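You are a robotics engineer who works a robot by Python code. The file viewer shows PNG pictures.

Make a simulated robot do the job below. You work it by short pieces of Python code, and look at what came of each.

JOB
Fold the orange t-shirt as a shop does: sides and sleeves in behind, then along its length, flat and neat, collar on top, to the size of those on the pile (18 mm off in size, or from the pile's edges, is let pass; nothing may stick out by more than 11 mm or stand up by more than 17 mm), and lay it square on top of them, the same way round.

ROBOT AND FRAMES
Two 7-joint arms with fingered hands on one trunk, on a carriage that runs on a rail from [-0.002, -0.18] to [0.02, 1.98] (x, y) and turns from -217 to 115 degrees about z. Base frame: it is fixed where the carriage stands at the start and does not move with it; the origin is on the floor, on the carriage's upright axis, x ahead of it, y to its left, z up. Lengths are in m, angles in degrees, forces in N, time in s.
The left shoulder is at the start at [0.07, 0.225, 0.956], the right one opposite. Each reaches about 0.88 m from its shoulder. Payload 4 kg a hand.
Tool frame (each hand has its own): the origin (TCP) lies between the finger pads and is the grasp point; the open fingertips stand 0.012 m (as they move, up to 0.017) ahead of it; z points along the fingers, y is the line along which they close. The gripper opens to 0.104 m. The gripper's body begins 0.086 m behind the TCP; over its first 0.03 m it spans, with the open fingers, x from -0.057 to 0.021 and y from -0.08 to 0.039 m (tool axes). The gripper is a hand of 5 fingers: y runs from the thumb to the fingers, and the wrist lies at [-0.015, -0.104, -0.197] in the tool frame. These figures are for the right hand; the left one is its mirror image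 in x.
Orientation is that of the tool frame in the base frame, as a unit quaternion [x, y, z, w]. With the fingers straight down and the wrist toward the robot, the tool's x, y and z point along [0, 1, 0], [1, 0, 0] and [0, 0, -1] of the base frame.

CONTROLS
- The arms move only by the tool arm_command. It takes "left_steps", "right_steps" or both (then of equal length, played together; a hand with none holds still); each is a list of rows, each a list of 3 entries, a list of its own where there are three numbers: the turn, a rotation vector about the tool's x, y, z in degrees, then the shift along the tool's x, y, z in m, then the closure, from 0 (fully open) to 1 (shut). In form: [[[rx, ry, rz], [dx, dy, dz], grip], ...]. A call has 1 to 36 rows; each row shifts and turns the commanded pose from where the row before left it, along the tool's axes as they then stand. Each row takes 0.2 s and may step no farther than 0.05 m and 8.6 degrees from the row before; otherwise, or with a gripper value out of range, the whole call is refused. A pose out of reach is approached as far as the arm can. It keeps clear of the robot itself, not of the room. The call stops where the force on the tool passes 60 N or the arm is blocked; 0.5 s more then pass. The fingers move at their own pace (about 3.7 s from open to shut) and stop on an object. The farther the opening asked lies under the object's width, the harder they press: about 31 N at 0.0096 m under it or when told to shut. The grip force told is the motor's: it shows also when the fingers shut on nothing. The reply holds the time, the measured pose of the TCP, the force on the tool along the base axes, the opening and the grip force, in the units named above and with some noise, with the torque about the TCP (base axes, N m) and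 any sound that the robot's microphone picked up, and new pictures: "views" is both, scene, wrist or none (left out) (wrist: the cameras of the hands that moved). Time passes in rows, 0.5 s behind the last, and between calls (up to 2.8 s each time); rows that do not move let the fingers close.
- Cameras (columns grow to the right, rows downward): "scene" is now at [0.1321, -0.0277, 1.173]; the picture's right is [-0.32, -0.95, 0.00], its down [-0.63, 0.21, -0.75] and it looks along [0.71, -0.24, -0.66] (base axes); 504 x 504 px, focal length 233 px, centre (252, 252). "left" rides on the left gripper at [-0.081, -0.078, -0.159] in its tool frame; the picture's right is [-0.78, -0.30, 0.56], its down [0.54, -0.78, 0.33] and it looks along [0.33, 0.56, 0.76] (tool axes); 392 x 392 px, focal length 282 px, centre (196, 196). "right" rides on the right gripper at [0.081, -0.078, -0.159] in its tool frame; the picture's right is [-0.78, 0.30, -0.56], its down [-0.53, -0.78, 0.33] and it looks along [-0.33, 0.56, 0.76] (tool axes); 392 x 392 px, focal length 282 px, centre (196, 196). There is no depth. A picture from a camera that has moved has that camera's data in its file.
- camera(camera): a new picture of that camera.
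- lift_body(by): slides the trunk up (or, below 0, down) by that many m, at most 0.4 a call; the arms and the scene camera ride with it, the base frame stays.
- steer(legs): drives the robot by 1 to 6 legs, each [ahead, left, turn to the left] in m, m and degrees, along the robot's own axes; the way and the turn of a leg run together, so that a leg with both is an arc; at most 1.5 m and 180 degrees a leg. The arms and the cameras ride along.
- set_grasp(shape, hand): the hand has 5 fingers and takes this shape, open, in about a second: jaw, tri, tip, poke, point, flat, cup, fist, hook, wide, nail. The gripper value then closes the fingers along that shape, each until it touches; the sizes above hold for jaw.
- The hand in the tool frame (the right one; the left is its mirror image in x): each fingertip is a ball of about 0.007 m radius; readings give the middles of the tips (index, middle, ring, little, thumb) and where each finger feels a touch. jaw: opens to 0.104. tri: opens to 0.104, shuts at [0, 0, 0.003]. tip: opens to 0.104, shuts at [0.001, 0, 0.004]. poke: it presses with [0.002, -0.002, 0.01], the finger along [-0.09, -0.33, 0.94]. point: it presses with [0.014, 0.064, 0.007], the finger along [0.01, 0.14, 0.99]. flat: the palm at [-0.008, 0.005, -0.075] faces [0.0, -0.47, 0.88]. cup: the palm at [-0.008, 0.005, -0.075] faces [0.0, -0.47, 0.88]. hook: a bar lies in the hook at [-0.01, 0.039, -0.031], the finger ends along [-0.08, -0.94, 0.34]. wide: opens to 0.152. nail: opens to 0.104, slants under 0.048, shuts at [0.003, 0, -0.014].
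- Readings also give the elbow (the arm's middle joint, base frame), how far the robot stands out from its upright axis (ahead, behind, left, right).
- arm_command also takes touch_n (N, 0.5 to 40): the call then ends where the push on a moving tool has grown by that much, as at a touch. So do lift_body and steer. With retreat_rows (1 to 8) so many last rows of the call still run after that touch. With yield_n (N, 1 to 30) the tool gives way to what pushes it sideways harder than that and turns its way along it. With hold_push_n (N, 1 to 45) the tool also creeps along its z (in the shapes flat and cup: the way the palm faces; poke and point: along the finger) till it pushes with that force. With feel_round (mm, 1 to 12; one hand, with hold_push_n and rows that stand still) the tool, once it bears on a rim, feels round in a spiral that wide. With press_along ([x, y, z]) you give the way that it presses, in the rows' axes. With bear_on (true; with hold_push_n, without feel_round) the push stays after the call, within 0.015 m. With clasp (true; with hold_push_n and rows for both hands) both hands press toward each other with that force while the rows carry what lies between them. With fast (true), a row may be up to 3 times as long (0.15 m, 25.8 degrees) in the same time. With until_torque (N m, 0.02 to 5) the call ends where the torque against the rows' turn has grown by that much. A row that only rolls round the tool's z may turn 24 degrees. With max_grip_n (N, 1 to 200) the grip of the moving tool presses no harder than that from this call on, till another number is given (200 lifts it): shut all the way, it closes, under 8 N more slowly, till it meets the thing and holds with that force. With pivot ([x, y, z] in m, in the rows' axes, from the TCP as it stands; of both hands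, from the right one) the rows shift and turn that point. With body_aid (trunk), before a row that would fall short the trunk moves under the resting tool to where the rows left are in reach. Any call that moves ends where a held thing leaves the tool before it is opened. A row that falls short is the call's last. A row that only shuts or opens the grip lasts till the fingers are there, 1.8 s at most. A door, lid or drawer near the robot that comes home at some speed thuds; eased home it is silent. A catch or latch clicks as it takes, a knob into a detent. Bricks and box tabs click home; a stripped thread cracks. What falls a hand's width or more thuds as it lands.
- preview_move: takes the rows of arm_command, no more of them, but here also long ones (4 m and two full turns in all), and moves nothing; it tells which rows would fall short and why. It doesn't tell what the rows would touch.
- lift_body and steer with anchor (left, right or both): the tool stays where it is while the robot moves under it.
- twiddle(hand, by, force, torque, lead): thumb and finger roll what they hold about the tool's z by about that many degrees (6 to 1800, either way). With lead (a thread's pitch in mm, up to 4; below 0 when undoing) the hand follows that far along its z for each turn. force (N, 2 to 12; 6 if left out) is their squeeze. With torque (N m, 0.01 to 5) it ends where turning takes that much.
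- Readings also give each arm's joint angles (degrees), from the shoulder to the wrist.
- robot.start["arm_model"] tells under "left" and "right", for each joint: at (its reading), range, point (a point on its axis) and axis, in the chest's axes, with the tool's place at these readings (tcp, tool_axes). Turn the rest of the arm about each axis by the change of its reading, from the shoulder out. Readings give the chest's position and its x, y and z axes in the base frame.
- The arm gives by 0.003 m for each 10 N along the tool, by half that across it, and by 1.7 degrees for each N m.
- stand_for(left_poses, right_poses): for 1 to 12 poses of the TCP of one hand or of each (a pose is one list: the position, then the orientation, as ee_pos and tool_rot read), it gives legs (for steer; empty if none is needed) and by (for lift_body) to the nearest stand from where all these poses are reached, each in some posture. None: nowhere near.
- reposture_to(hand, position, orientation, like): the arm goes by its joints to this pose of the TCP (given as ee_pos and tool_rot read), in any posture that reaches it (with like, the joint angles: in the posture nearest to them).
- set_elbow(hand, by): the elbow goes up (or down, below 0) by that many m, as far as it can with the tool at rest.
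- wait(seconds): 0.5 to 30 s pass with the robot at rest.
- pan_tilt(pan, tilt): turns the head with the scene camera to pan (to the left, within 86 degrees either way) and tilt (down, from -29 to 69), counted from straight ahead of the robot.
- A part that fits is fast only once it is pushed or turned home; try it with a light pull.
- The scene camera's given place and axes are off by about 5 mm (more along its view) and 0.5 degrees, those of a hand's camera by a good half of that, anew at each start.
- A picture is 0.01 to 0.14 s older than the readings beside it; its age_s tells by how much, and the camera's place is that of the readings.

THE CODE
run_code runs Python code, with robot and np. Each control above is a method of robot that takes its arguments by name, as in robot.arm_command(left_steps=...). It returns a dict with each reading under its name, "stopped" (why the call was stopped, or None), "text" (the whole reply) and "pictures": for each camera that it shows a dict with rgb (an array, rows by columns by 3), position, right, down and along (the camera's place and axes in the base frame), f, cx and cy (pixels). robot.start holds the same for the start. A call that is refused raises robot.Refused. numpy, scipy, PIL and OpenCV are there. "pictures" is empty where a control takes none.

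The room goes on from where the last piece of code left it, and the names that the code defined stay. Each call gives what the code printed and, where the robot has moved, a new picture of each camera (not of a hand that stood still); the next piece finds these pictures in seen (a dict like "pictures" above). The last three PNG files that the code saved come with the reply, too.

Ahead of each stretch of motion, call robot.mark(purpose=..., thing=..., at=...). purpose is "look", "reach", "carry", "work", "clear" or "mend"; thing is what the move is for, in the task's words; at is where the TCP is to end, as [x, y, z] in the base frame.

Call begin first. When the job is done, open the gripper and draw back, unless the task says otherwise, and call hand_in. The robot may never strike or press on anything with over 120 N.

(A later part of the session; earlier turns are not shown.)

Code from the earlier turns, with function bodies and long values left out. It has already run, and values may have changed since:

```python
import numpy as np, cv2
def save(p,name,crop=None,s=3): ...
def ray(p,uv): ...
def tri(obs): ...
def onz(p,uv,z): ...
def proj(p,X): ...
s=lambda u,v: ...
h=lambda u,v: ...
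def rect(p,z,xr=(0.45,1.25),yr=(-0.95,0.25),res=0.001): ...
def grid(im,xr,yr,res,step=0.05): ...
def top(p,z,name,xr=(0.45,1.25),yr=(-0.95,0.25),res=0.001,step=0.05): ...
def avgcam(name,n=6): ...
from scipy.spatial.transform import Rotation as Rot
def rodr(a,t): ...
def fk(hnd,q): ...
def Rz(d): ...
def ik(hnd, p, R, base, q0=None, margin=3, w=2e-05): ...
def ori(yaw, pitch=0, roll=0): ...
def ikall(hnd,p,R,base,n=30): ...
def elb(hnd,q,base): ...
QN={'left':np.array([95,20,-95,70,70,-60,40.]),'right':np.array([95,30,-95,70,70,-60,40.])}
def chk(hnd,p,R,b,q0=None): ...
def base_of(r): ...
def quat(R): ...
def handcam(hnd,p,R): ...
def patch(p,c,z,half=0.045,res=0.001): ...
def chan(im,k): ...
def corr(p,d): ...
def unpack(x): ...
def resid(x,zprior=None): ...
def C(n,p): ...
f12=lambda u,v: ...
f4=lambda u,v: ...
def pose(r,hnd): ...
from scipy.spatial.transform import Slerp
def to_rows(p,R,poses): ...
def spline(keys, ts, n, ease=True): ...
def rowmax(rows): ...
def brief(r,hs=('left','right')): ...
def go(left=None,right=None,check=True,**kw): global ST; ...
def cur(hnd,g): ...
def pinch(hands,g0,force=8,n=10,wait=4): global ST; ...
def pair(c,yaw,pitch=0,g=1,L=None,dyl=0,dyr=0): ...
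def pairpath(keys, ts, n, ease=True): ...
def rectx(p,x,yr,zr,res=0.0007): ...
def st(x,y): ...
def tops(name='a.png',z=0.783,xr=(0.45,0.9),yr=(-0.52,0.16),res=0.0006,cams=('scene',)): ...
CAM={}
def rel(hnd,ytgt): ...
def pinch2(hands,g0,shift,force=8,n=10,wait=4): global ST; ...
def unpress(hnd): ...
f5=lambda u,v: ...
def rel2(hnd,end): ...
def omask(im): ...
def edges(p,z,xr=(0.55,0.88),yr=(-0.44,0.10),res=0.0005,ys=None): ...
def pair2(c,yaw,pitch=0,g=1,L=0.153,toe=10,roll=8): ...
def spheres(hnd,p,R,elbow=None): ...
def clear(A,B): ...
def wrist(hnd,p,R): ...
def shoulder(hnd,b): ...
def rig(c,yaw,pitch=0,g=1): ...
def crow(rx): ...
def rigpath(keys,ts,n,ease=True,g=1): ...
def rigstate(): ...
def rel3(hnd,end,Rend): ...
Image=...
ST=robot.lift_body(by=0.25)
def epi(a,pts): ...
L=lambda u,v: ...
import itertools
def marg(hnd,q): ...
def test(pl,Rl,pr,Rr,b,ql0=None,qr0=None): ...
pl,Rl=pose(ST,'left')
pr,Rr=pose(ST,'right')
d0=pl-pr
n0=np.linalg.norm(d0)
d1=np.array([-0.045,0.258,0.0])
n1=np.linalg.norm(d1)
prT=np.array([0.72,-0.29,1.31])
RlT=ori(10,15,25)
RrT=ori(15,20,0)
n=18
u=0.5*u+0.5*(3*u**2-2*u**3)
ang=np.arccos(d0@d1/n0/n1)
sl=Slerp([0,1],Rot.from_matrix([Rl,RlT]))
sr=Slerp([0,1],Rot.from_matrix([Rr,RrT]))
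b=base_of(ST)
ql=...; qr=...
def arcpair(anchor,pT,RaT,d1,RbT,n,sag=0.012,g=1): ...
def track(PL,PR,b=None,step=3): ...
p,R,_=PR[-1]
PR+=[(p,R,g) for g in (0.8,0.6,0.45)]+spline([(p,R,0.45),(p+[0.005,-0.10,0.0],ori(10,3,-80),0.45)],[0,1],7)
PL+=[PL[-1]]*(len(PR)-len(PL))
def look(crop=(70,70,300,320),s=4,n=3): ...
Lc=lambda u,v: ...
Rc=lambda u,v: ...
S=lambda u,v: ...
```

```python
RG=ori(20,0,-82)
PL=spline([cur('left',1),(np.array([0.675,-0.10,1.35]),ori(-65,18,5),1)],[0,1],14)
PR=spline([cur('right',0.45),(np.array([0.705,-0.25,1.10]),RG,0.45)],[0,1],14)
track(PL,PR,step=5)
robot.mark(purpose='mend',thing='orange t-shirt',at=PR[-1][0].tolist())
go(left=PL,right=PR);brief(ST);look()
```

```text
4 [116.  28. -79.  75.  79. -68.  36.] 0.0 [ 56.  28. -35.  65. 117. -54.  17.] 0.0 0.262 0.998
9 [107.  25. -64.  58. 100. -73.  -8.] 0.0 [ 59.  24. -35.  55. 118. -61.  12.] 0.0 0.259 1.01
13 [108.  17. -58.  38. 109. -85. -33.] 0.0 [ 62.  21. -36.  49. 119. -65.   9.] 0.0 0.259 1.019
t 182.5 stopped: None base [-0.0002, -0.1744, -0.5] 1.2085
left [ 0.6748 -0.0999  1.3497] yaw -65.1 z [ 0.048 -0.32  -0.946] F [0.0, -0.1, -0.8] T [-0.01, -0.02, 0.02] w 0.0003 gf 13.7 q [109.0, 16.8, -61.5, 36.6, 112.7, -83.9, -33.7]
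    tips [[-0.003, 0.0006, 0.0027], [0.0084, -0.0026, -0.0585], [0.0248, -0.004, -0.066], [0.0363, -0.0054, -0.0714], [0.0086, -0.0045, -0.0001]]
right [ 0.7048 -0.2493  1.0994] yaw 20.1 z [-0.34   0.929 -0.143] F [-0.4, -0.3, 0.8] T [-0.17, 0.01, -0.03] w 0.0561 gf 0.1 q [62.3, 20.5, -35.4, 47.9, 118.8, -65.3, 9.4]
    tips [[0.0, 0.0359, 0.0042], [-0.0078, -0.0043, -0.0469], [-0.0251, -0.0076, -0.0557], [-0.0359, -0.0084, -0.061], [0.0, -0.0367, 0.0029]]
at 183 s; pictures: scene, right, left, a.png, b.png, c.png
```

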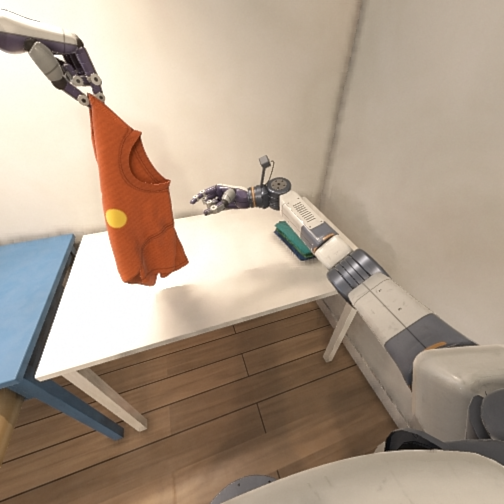

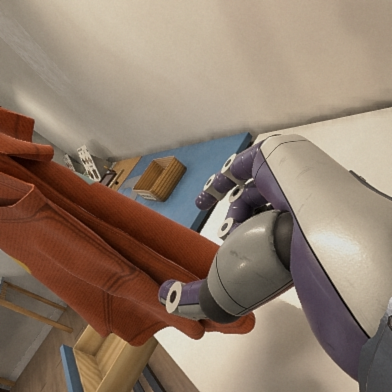

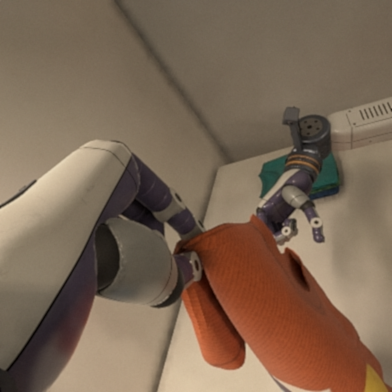

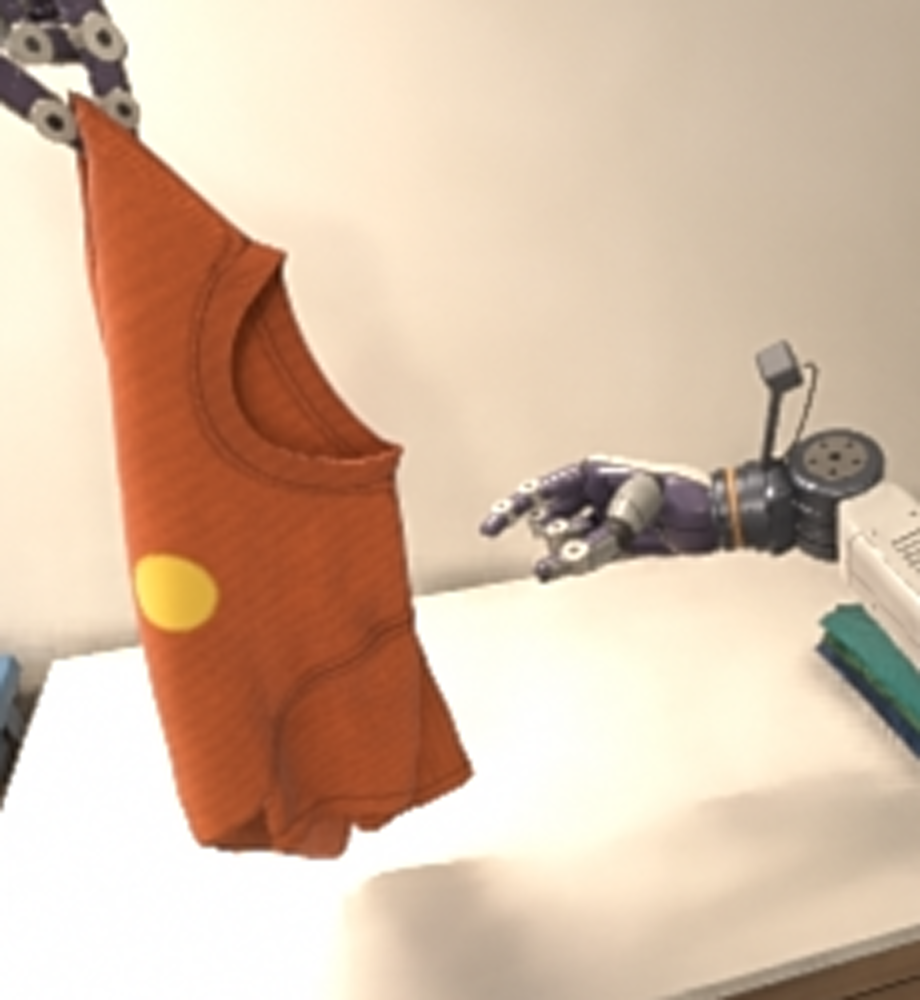

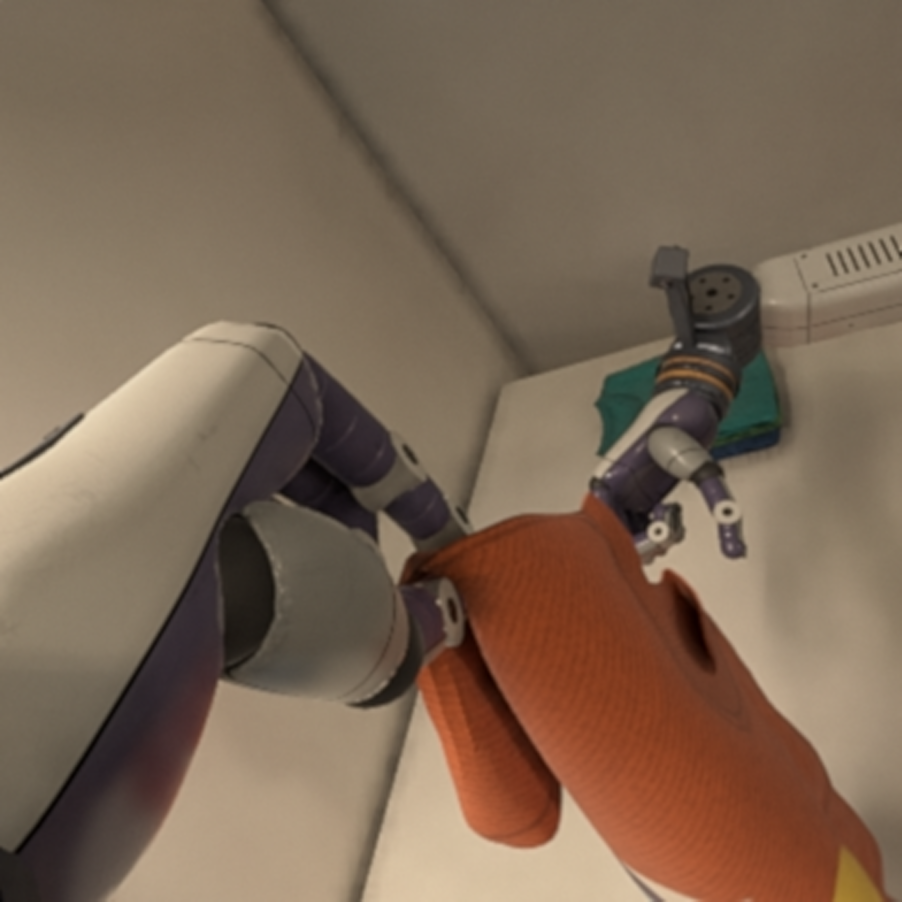

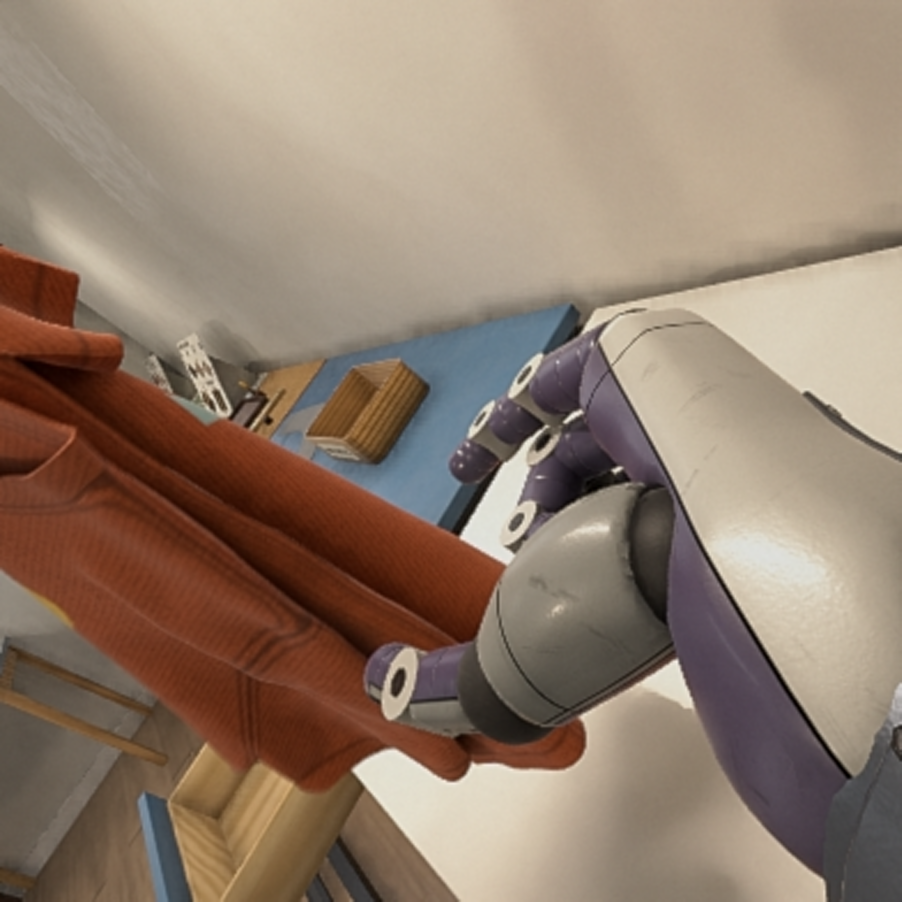

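```python
X,e=tri([S(412,625),Rc(322,628)]);print(X,e)
print(tri([S(401,448),Rc(73,430)]))
print(tri([S(383,632),Rc(285,645)]),tri([S(355,655),Rc(250,668)]))
for uv in [(412,625),(383,632),(355,655),(310,680),(280,715)]: print(uv,[onz(*S(*uv),z).round(3) for z in (X[2],X[2]-0.008)])
for uv in [(322,628),(285,645),(250,668)]: print(uv,[onz(*Rc(*uv),z).round(3) for z in (X[2],X[2]-0.008)])
save(CAM['right'],'a.png',crop=(0,160,220,360),s=5)
```

```text
[ 0.66389534 -0.16746326  1.07988496] [np.float64(0.000975144841526973), np.float64(0.0009751448415266796)]
(array([ 0.67787774, -0.1879411 ,  1.19377939]), [np.float64(0.002395229441372725), np.float64(0.002395229441373002)])
(array([ 0.65118803, -0.15105104,  1.08449039]), [np.float64(0.0014589217023087183), np.float64(0.0014589217023088185)]) (array([ 0.63405925, -0.13277467,  1.08380525]), [np.float64(0.000902154485425069), np.float64(0.0009021544854250858)])
(412, 625) [array([ 0.662, -0.168,  1.08 ]), array([ 0.674, -0.167,  1.072])]
(383, 632) [array([ 0.661, -0.15 ,  1.08 ]), array([ 0.673, -0.148,  1.072])]
(355, 655) [array([ 0.641, -0.132,  1.08 ]), array([ 0.653, -0.13 ,  1.072])]
(310, 680) [array([ 0.624, -0.105,  1.08 ]), array([ 0.636, -0.103,  1.072])]
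(280, 715) [array([ 0.596, -0.088,  1.08 ]), array([ 0.607, -0.085,  1.072])]
(322, 628) [array([ 0.664, -0.166,  1.08 ]), array([ 0.663, -0.149,  1.072])]
(285, 645) [array([ 0.65 , -0.144,  1.08 ]), array([ 0.648, -0.126,  1.072])]
(250, 668) [array([ 0.632, -0.125,  1.08 ]), array([ 0.629, -0.106,  1.072])]
at 183 s; pictures: a.png
```

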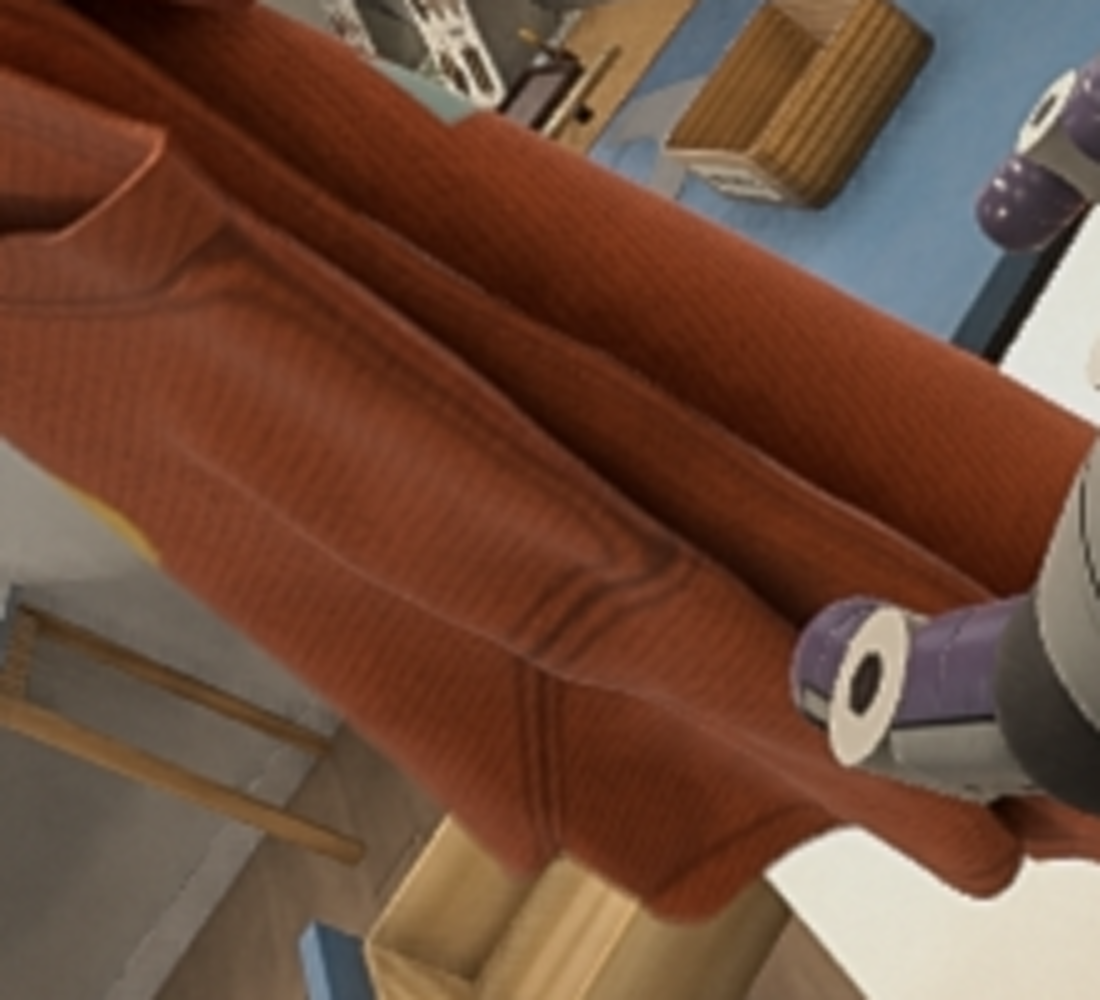

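```python
R5=lambda u,v:(CAM['right'],(u/5,160+v/5))
def lineplane(obs):
    (o,d1),(o,d2)=ray(*obs[0]),ray(*obs[1]);n=np.cross(d1,d2);return n/np.linalg.norm(n),o
def xline(A,B,z):
    (n1,o1),(n2,o2)=lineplane(A),lineplane(B)
    return np.linalg.solve(np.array([n1,n2,[0,0,1]]),[n1@o1,n2@o2,z]).round(3)
sc=[S(420,650),S(468,770)]
for nm,rr in [('mid',[R5(600,350),R5(990,595)]),('far',[R5(500,115),R5(1090,430)])]:
    print(nm,[xline(sc,rr,z) for z in (1.1,1.05,1.0,0.95)])
print(tri([S(470,775),Rc(584,745)]),tri([S(415,805),Rc(462,772)]))
```

```text
mid [array([ 0.687, -0.162,  1.1  ]), array([ 0.688, -0.166,  1.05 ]), array([ 0.688, -0.171,  1.   ]), array([ 0.688, -0.175,  0.95 ])]
far [array([ 0.719, -0.158,  1.1  ]), array([ 0.725, -0.162,  1.05 ]), array([ 0.731, -0.166,  1.   ]), array([ 0.737, -0.169,  0.95 ])]
(array([ 0.67818582, -0.17728169,  0.92680939]), [np.float64(0.0016259945647153348), np.float64(0.0016259945647153424)]) (array([ 0.63456488, -0.13685838,  0.95161324]), [np.float64(0.0024717919796637938), np.float64(0.0024717919796639143)])
at 183 s; pictures: none, as the robot has not moved
```

```python
RG=ori(25,0,-84);G=np.array([0.6455,-0.149,1.092]);pre=G-0.05*RG[:,2]
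robot.mark(purpose='mend',thing='orange t-shirt',at=G.tolist())
P=spline([cur('right',0.45),(pre,RG,0.75),(G,RG,0.75)],[0,0.58,1],12)
go(right=P,max_grip_n=11);brief(ST,('right',));look()
```

```text
t 186.1 stopped: None base [-0.0002, -0.1744, -0.5] 1.2088
right [ 0.6461 -0.1491  1.092 ] yaw 24.9 z [-0.419  0.902 -0.101] F [-0.2, -0.3, 0.7] T [-0.16, 0.01, 0.0] w 0.0249 gf 0.1 q [55.0, 17.5, -38.9, 64.6, 116.5, -55.6, 16.5]
    tips [[-0.0008, 0.0201, 0.0039], [-0.0078, -0.0043, -0.0469], [-0.0254, -0.0072, -0.055], [-0.0359, -0.0084, -0.061], [0.0001, -0.0215, 0.0034]]
at 187 s; pictures: scene, right, a.png, b.png, c.png
```

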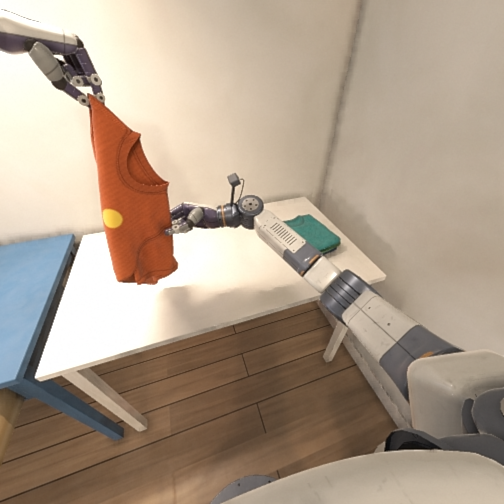

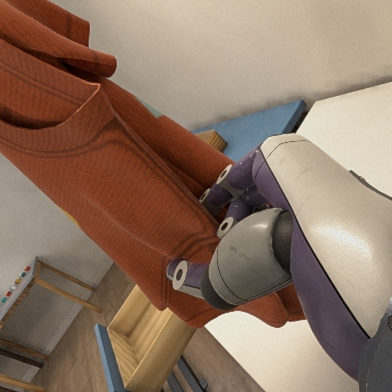

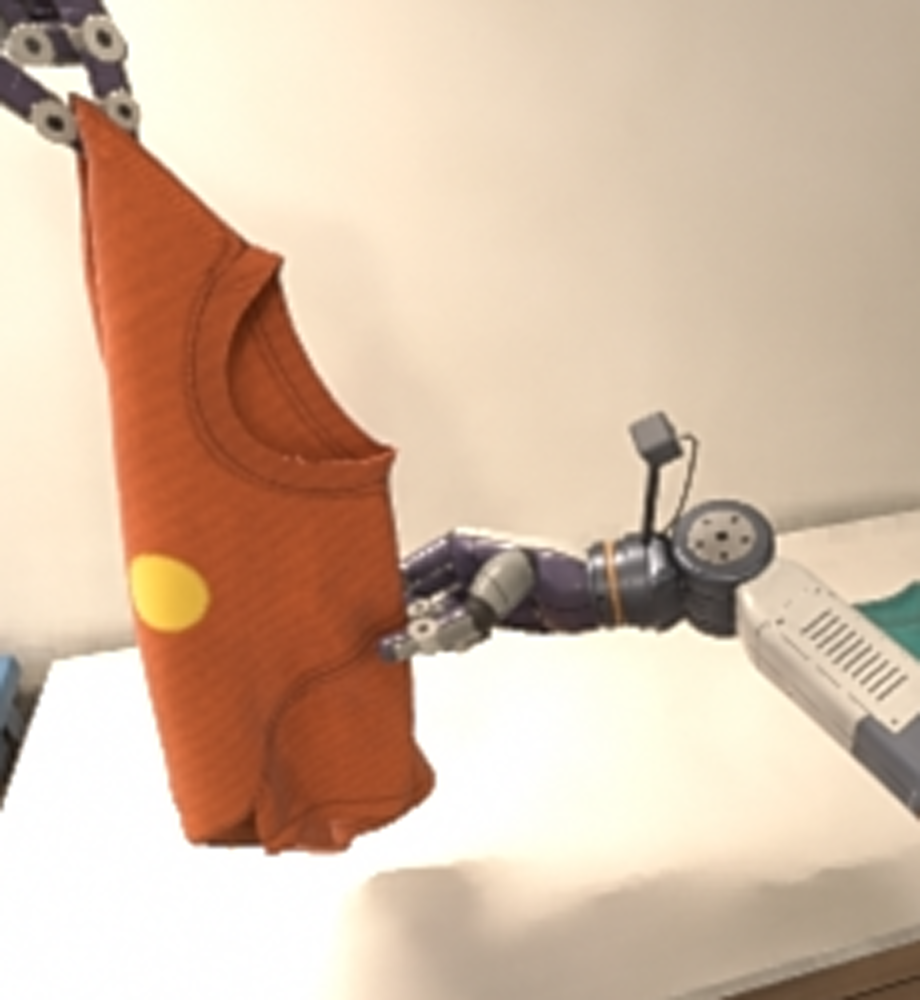

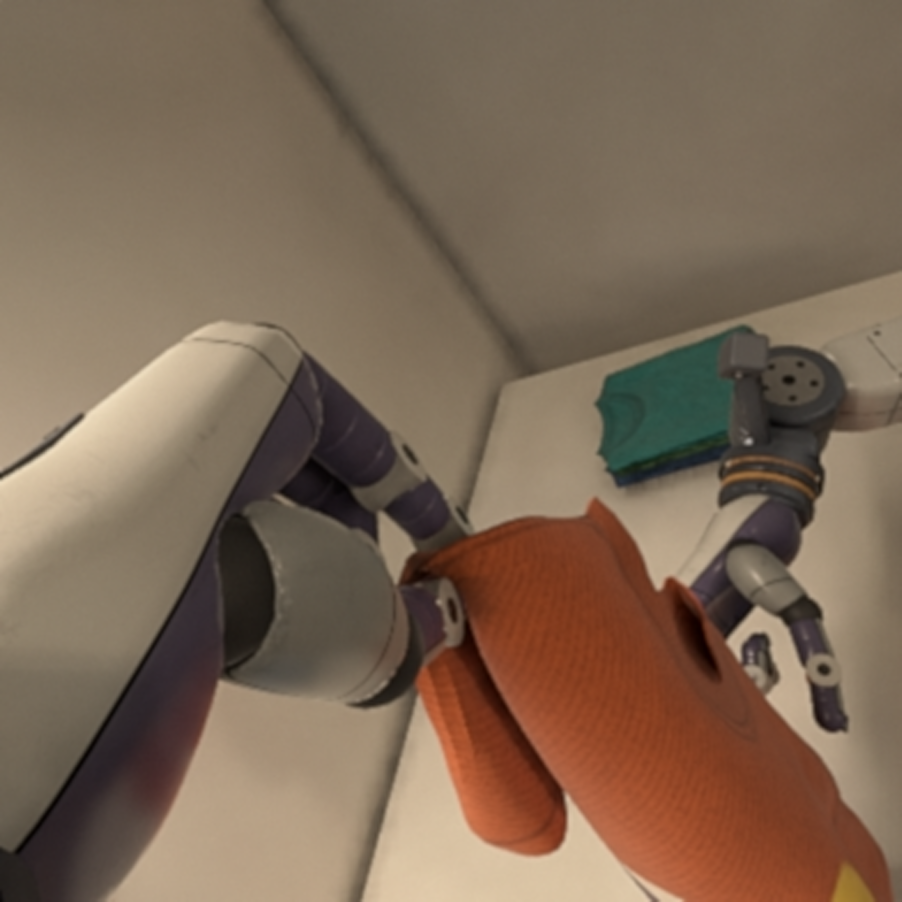

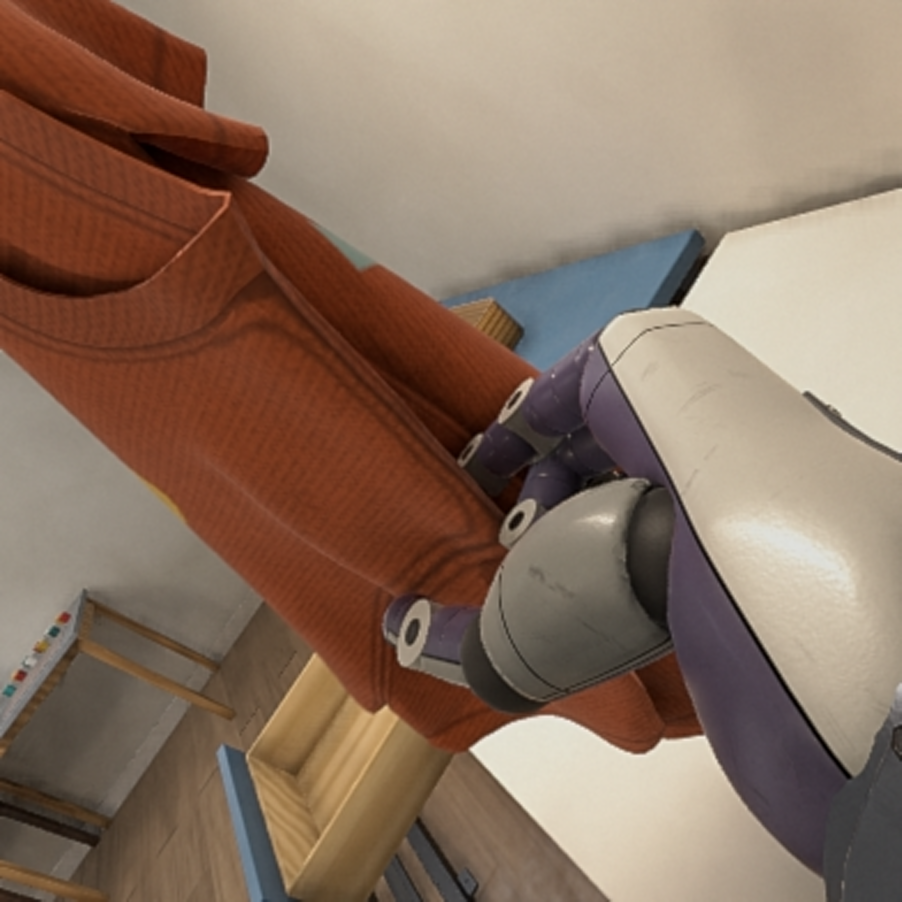

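```python
CAM['right']=C('right',avgcam('right',12))
im=CAM['right']['rgb'][110:290,90:270].astype(np.float32)/255
im=np.clip(im*1.8,0,1)**0.7
Image.fromarray(cv2.resize((im*255).astype(np.uint8),None,fx=6,fy=6,interpolation=cv2.INTER_CUBIC)).save('a.png')
CAM['scene']=C('scene',avgcam('scene',10));save(CAM['scene'],'b.png',crop=(110,180,220,295),s=9)
print(ST['text'])
```

```text
clock: 186.1
left_ee_pos: [0.6749, -0.0999, 1.3496]
left_tool_rot: [0.965, 0.207, -0.01, 0.163]
left_wrist_force: [0.0, -0.2, -0.7]
left_wrist_torque: [0.0, -0.02, 0.01]
left_width: 0.0003
left_grasp_force: 14.8
left_shape: tip
left_fingertips: [[-0.003, 0.0006, 0.0027], [0.0084, -0.0026, -0.0585], [0.0248, -0.004, -0.066], [0.0363, -0.0054, -0.0714], [0.0086, -0.0045, -0.0001]]
left_joint angles: [109.0, 16.9, -61.6, 36.8, 112.6, -83.8, -33.6]
left_elbow: [0.379, 0.13, 1.325]
right_ee_pos: [0.6461, -0.1491, 1.092]
right_tool_rot: [0.397, 0.627, 0.363, -0.564]
right_wrist_force: [-0.2, -0.3, 0.7]
right_wrist_torque: [-0.16, 0.01, 0.0]
right_width: 0.0249
right_grasp_force: 0.1
right_shape: tip
right_fingertips: [[-0.0008, 0.0201, 0.0039], [-0.0078, -0.0043, -0.0469], [-0.0254, -0.0072, -0.055], [-0.0359, -0.0084, -0.061], [0.0001, -0.0215, 0.0034]]
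right_joint angles: [55.0, 17.5, -38.9, 64.6, 116.5, -55.6, 16.5]
right_elbow: [0.343, -0.492, 1.033]
right joints allow a turn about the tool's z of: [90.0, -50.0]
trunk travel left (down, up): [-0.704, 0.236]
robot x, y, heading: [-0.0002, -0.1744, -0.5]
stands out: [0.74, 0.23, 2.38, 0.39]
chest position: [-0.0019, -0.1742, 1.2088]
chest axes: [[1.0, -0.0066, -0.0001], [0.0066, 1.0, 0.0], [0.0001, 0.0, 1.0]]
head pan, tilt: [-18.7, 41.5]
at 187 s; pictures: a.png, b.png
```

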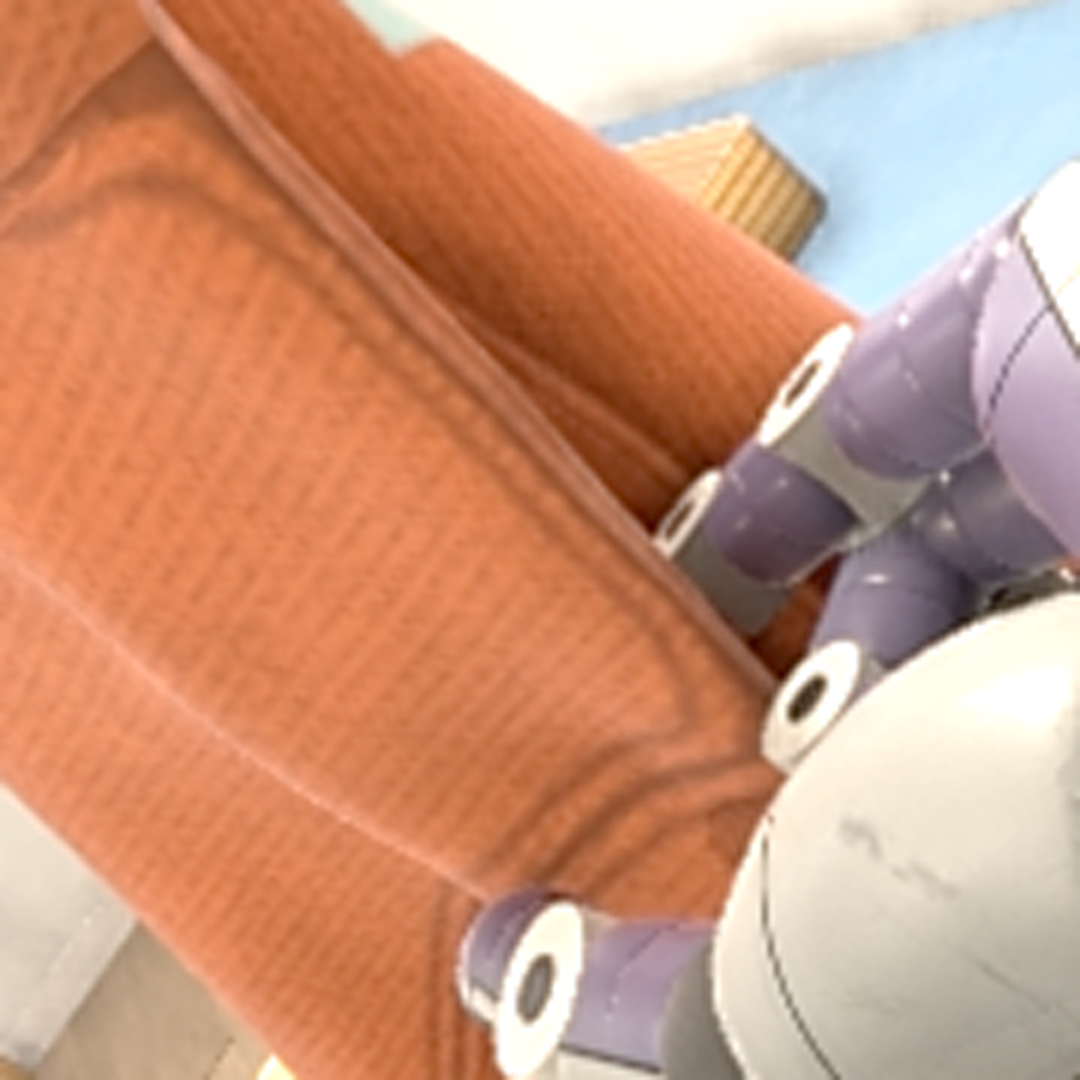

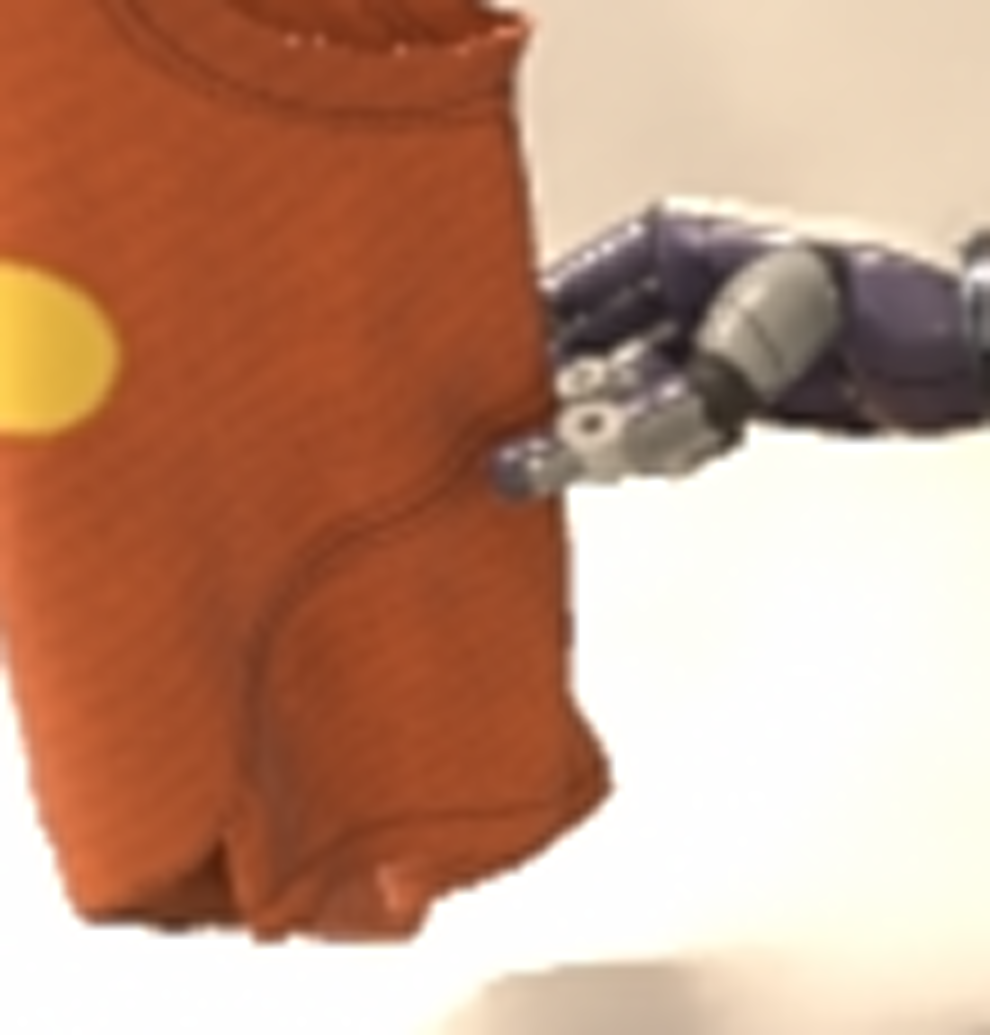

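```python
robot.mark(purpose='mend',thing='orange t-shirt',at=G.tolist())
G2=G+0.002*RG[:,2]
go(right=[(G2,RG,g) for g in (0.8,0.86,0.92,0.97,1,1)],max_grip_n=11);brief(ST);look()
```

```text
t 189.5 stopped: None base [-0.0002, -0.1744, -0.5] 1.2088
left [ 0.6749 -0.0999  1.3496] yaw -65.0 z [ 0.048 -0.318 -0.947] F [-0.1, -0.1, -0.7] T [0.0, -0.02, 0.02] w 0.0003 gf 13.8 q [109.0, 16.9, -61.6, 36.8, 112.6, -83.8, -33.6]
    tips [[-0.003, 0.0006, 0.0027], [0.0084, -0.0026, -0.0585], [0.0248, -0.004, -0.066], [0.0363, -0.0054, -0.0714], [0.0086, -0.0045, -0.0001]]
right [ 0.6444 -0.1473  1.092 ] yaw 24.9 z [-0.418  0.902 -0.107] F [-0.3, -0.4, 0.6] T [-0.14, 0.01, -0.02] w 0.0102 gf 11.3 q [55.0, 17.7, -39.3, 65.2, 116.0, -55.3, 17.3]
    tips [[0.0025, 0.0069, 0.0023], [-0.0073, -0.0023, -0.0581], [-0.0249, -0.0049, -0.0652], [-0.0374, -0.006, -0.0706], [0.0018, -0.0069, 0.0013]]
    left_mean force [-0.1, -0.17, -0.73]
    right_mean force [-0.31, -0.42, 0.67]
at 190 s; pictures: scene, right, a.png, b.png, c.png
```

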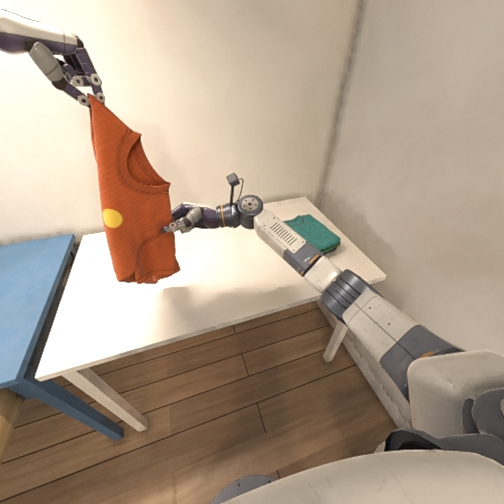

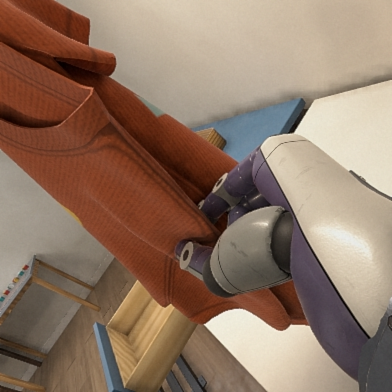

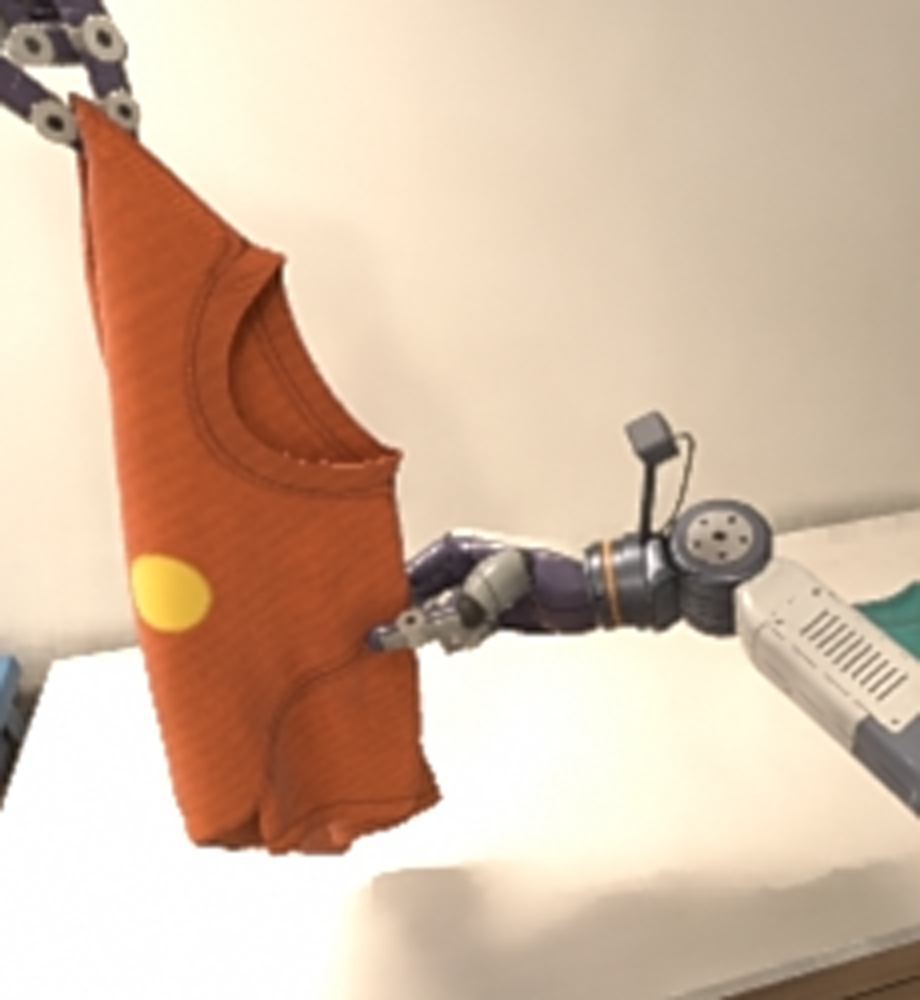

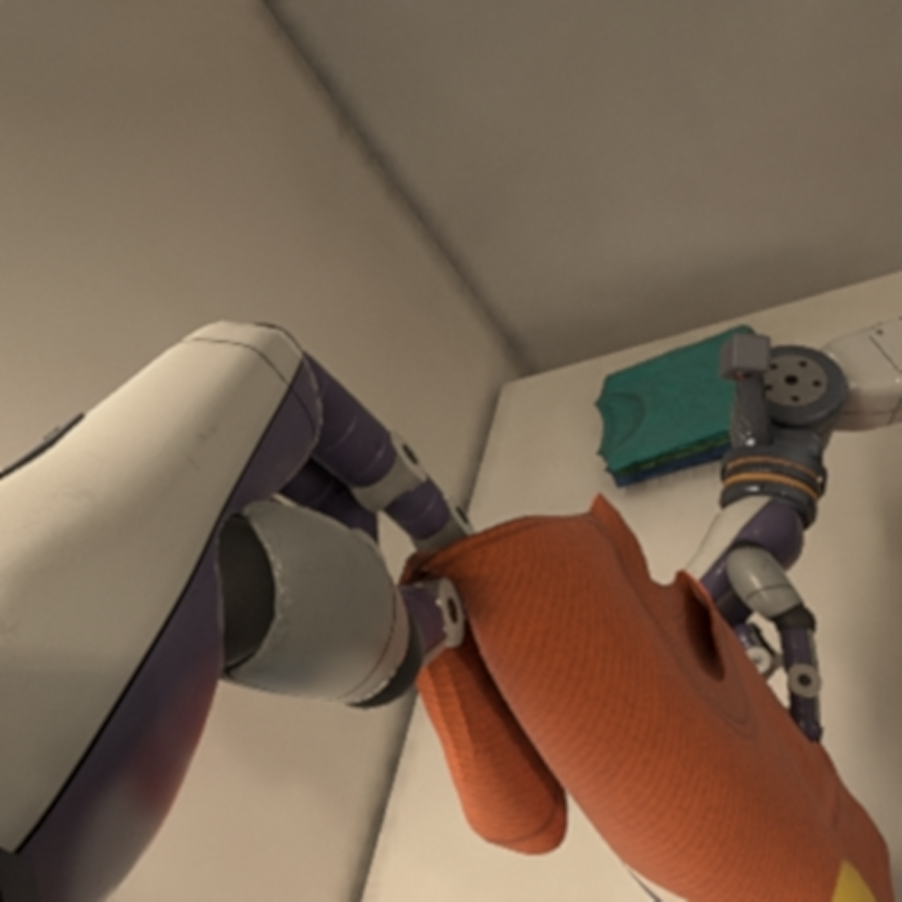

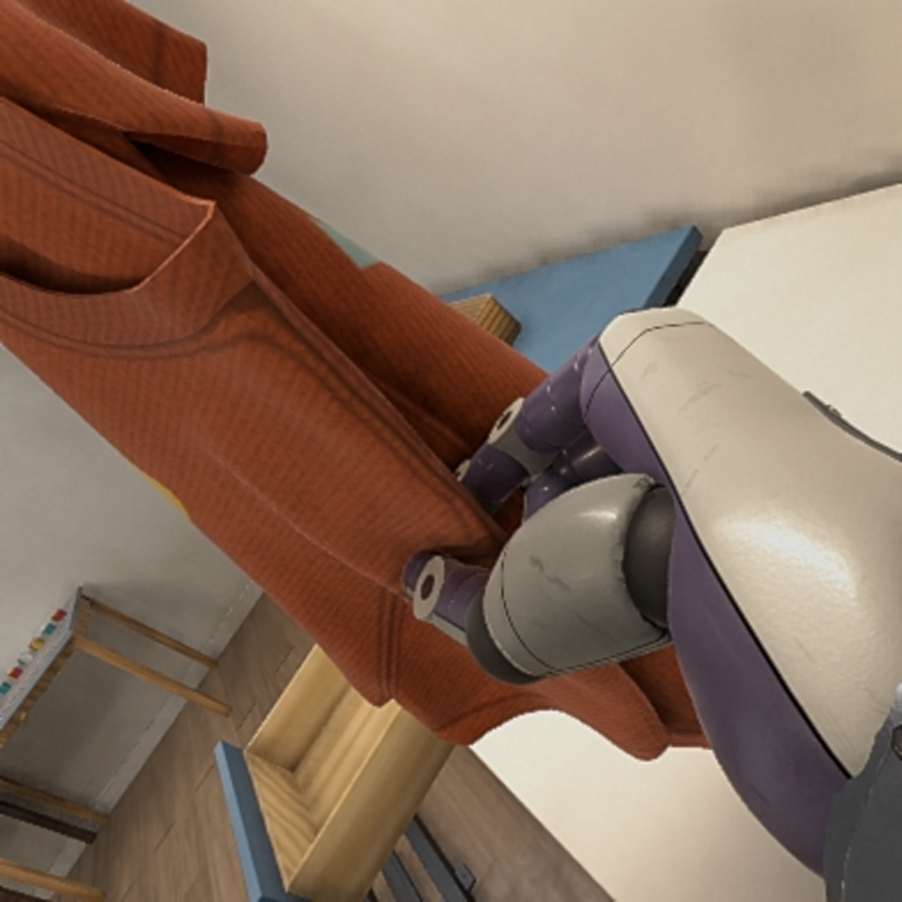

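```python
def best(hnd,pts,yaws,pits,rolls,q0,pref):
    out=[]
    for yw,pt,rl in itertools.product(yaws,pits,rolls):
        R=ori(yw,pt,rl);ok=True;m=99;q=q0;qs=[]
        for p,b in pts:
            q,e=ik(hnd,p,R,b,q0)
            if e>1e-3: ok=False;break
            m=min(m,marg(hnd,q));qs.append(q.round())
        if ok: out.append((round(pref(yw,pt,rl),1),yw,pt,rl,round(m),qs))
    out.sort(key=lambda r:r[0]);return out
for th in (20,28):
    print('theta',th)
    for nm,yy,y0,z,cz,xl in [('start',0.19,0.0,1.22,1.21,0.60),('mid',0.05,0.0,1.12,1.21,0.61),('mid2',-0.13,-0.18,0.90,0.99,0.625),('end',-0.26,-0.18,0.81,0.99,0.635)]:
        b=(y0,th,cz)
        A=best('left',[((xl,yy,z),b)],(30,45,60,75),(0,20),(20,35,50),QN['left'],lambda y,p,r:(90-y)+0.5*r)
        B=best('right',[((xl+0.283,yy,z),b)],(30,45,60,75),(10,30,45),(15,30),QN['right'],lambda y,p,r:(90-y)+0.5*r)
        print(nm,'L',[a for a in A if a[4]>8][:2]);print(nm,'R',[a for a in B if a[4]>12][:2])
```

```text
theta 20
start L [(25.0, 75, 0, 20, 11, [array([ 114.,    4.,  -90.,   73.,   71., -104.,  124.])]), (32.5, 75, 0, 35, 12, [array([ 107.,   10.,  -83.,   88.,   56., -103.,  136.])])]
start R [(30.0, 75, 45, 30, 32, [array([ 85.,  14., -51.,  34.,  99., -27., -63.])]), (37.5, 60, 45, 15, 32, [array([ 88.,  15., -59.,  34.,  95., -25., -41.])])]
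mid L [(32.5, 75, 0, 35, 10, [array([  96.,  -11.,  -86.,   77.,   46., -105.,  147.])]), (40.0, 60, 0, 20, 13, [array([103., -10., -90.,  72.,  62., -96., 126.])])]
mid R [(30.0, 75, 10, 30, 26, [array([ 91.,  21., -70.,  28.,  94., -50., -63.])]), (30.0, 75, 30, 30, 42, [array([ 79.,  30., -55.,  44.,  99., -37., -65.])])]
mid2 L [(32.5, 75, 0, 35, 11, [array([  97.,  -12.,  -87.,   73.,   47., -102.,  145.])]), (40.0, 60, 0, 20, 12, [array([103., -11., -91.,  67.,  62., -94., 123.])])]
mid2 R [(30.0, 75, 30, 30, 33, [array([ 81.,  26., -53.,  35., 102., -39., -73.])]), (30.0, 75, 45, 30, 27, [array([  96.,   31., -120.,   39.,   40.,   28.,   50.])])]
end L [(70.0, 45, 0, 50, 10, [array([ 72., -13., -82.,  78.,  15., -76., 135.])]), (77.5, 30, 0, 35, 10, [array([ 82., -13., -86.,  72.,  38., -68., 114.])])]
end R [(30.0, 75, 10, 30, 16, [array([ 83.,  28., -60.,  18., 102., -51., -88.])]), (30.0, 75, 30, 30, 14, [array([  92.,   33., -133.,   26.,   31.,   42.,   59.])])]
theta 28
start L [(25.0, 75, 0, 20, 15, [array([ 114.,   -8.,  -89.,   63.,   71., -100.,  119.])]), (32.5, 75, 0, 35, 18, [array([108.,  -0., -83.,  79.,  57., -97., 133.])])]
start R [(22.5, 75, 45, 15, 26, [array([ 87.,  23., -44.,  28., 108., -44., -68.])]), (30.0, 75, 30, 30, 40, [array([ 93.,  28., -69.,  42.,  91., -36., -43.])])]
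mid L [(47.5, 60, 0, 35, 10, [array([ 95., -13., -84.,  78.,  45., -91., 133.])]), (55.0, 45, 0, 20, 9, [array([102., -14., -88.,  69.,  61., -83., 109.])])]
mid R [(22.5, 75, 30, 15, 31, [array([ 81.,  37., -50.,  33., 108., -55., -70.])]), (22.5, 75, 45, 15, 36, [array([ 70.,  37., -32.,  38., 114., -51., -79.])])]
mid2 L [(55.0, 60, 0, 50, 13, [array([ 83., -10., -79.,  85.,  24., -87., 138.])]), (55.0, 60, 20, 50, 11, [array([ 82., -12., -86.,  86.,   8., -91., 133.])])]
mid2 R [(22.5, 75, 30, 15, 15, [array([ 86.,  31., -49.,  17., 110., -58., -79.])]), (22.5, 75, 45, 15, 19, [array([  96.,   37., -128.,   27.,   33.,   49.,   72.])])]
end L []
end R [(30.0, 75, 10, 30, 38, [array([ 77.,  48., -62.,  40., 102., -48., -76.])]), (30.0, 75, 30, 30, 41, [array([ 61.,  48., -36.,  43., 111., -45., -89.])])]
at 190 s; pictures: none, as the robot has not moved
```

```python
def rebase(p,R,bfrom,bto):
    Q=Rz(bto[1]-bfrom[1]);return Q@(np.array(p)-[0,bfrom[0],0])+[0,bto[0],bto[2]-bfrom[2]],Q@R
B1=(0.0,21.0,1.209);b=base_of(ST)
pl1,Rl1=rebase((0.60,0.18,1.25),ori(60,0,28),B1,b);pr1,Rr1=rebase((0.882,0.18,1.25),ori(70,35,26),B1,b)
print(pl1,pr1)
PL,PR=arcpair('left',pl1,Rl1,pr1-pl1,Rr1,24,sag=0.008)
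# keep the hanging corner off the table: the left hand sinks late
z0=pose(ST,'left')[0][2]
for i in range(len(PL)):
    w=(i+1)/len(PL);dz=0.045*np.sin(np.pi*w)
    PL[i]=(PL[i][0]+[0,0,dz],*PL[i][1:]);PR[i]=(PR[i][0]+[0,0,dz],*PR[i][1:])
track(PL,PR,step=4);print(rowmax(to_rows(*pose(ST,'left'),PL)),rowmax(to_rows(*pose(ST,'right'),PR)))
print(robot.preview_move(left_steps=to_rows(*pose(ST,'left'),PL),right_steps=to_rows(*pose(ST,'right'),PR))['text'])
```

```text
[ 0.62422076 -0.22682557  1.2498    ] [ 0.88659852 -0.33017892  1.2498    ]
3 [109.  22. -64.  51. 108. -75. -14.] 0.0 [ 63.  18. -40.  57. 112. -59.  10.] 0.0 0.206 1.021
7 [110.  26. -69.  65.  98. -68.  16.] 0.0 [ 74.  17. -42.  43. 107. -62.  -5.] 0.0 0.18 1.08
11 [113.  26. -75.  77.  83. -68.  50.] 0.0 [ 87.  11. -45.  22. 102. -61. -27.] 0.0 0.149 1.135
15 [115.  21. -80.  82.  73. -76.  81.] 0.0 [ 96.   6. -46.   7.  98. -54. -47.] 0.0043 0.119 1.171
19 [116.  15. -84.  83.  69. -86. 104.] 0.0 [ 99.   5. -48.   7.  95. -45. -58.] 0.0017 0.098 1.204
23 [114.  10. -86.  82.  68. -92. 118.] 0.0 [ 94.  12. -54.  27.  86. -38. -50.] 0.0 0.088 1.192
(np.float64(5.3), np.float64(0.0105)) (np.float64(5.6), np.float64(0.0205))
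right hand would fall short: row 13, 15, 17 (row 13: the arm is stretched; short by 0.006 m and 1.0 degrees; another posture of the arm reaches the last pose; with body_aid the robot looks for a place from which the rows are in reach)
left fingertips at the last pose, as now bent (base frame): [[0.627, -0.23, 1.248], [0.6, -0.202, 1.298], [0.588, -0.188, 1.296], [0.579, -0.179, 1.295], [0.616, -0.223, 1.245]]
right fingertips at the last pose, as now bent (base frame): [[0.892, -0.323, 1.251], [0.852, -0.342, 1.294], [0.854, -0.358, 1.303], [0.856, -0.369, 1.311], [0.884, -0.333, 1.244]]
at 190 s; pictures: scene
```

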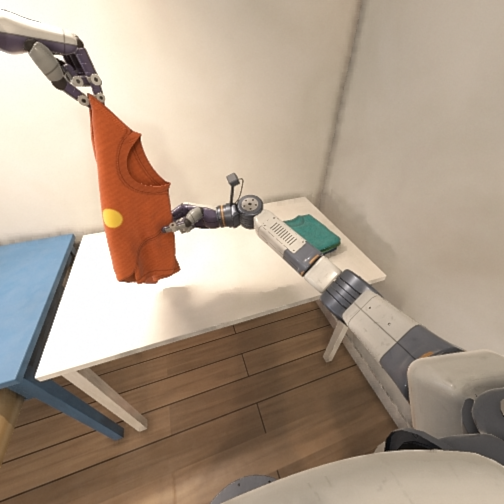

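```python
for i in range(len(PL)):
    w=(i+1)/len(PL);d=np.array([-0.055,-0.03,0])*np.sin(np.pi*w**1.3)
    PL[i]=(PL[i][0]+d,*PL[i][1:]);PR[i]=(PR[i][0]+d,*PR[i][1:])
track(PL,PR,step=4)
robot.mark(purpose='mend',thing='orange t-shirt',at=PR[-1][0].tolist())
go(left=PL,right=PR);brief(ST);look(crop=(100,80,330,330))
```

```text
3 [108.  24. -64.  57. 108. -74.  -9.] 0.0 [ 60.  21. -40.  64. 112. -58.  12.] 0.0 0.206 1.011
7 [111.  28. -69.  75.  95. -67.  24.] 0.0 [ 68.  25. -41.  59. 106. -60.   2.] 0.0 0.18 1.052
11 [114.  26. -74.  87.  81. -71.  61.] 0.0 [ 76.  26. -44.  54.  98. -59. -10.] 0.0 0.149 1.096
15 [117.  20. -79.  91.  72. -81.  90.] 0.0 [ 83.  25. -47.  49.  90. -54. -23.] 0.0 0.119 1.135
19 [117.  14. -83.  88.  70. -89. 109.] 0.0 [ 89.  20. -50.  41.  84. -47. -34.] 0.0 0.098 1.163
23 [114.  10. -86.  82.  68. -92. 118.] 0.0 [ 93.  12. -50.  27.  83. -39. -50.] 0.0 0.088 1.189
t 195.0 stopped: None base [-0.0002, -0.1744, -0.5] 1.2089
left [ 0.6245 -0.227   1.25  ] yaw 38.5 z [ 0.297 -0.367 -0.882] F [0.5, -0.6, -0.5] T [0.0, -0.07, 0.05] w 0.0 gf 14.3 q [119.2, 10.2, -93.2, 81.9, 73.7, -86.8, 119.7]
    tips [[-0.003, 0.0006, 0.0027], [0.0084, -0.0026, -0.0585], [0.0248, -0.004, -0.066], [0.0363, -0.0054, -0.0714], [0.0093, -0.0042, 0.0013]]
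right [ 0.8867 -0.33    1.2491] yaw 48.8 z [ 0.667  0.099 -0.738] F [-0.5, 0.7, -0.6] T [0.01, -0.02, -0.02] w 0.0105 gf 11.0 q [93.6, 10.4, -46.5, 24.1, 81.5, -39.6, -52.6]
    tips [[0.0025, 0.0069, 0.0023], [-0.0073, -0.0023, -0.0581], [-0.0255, -0.0035, -0.0668], [-0.0374, -0.0049, -0.0705], [0.0018, -0.0069, 0.0013]]
at 196 s; pictures: scene, right, left, a.png, b.png, c.png
```

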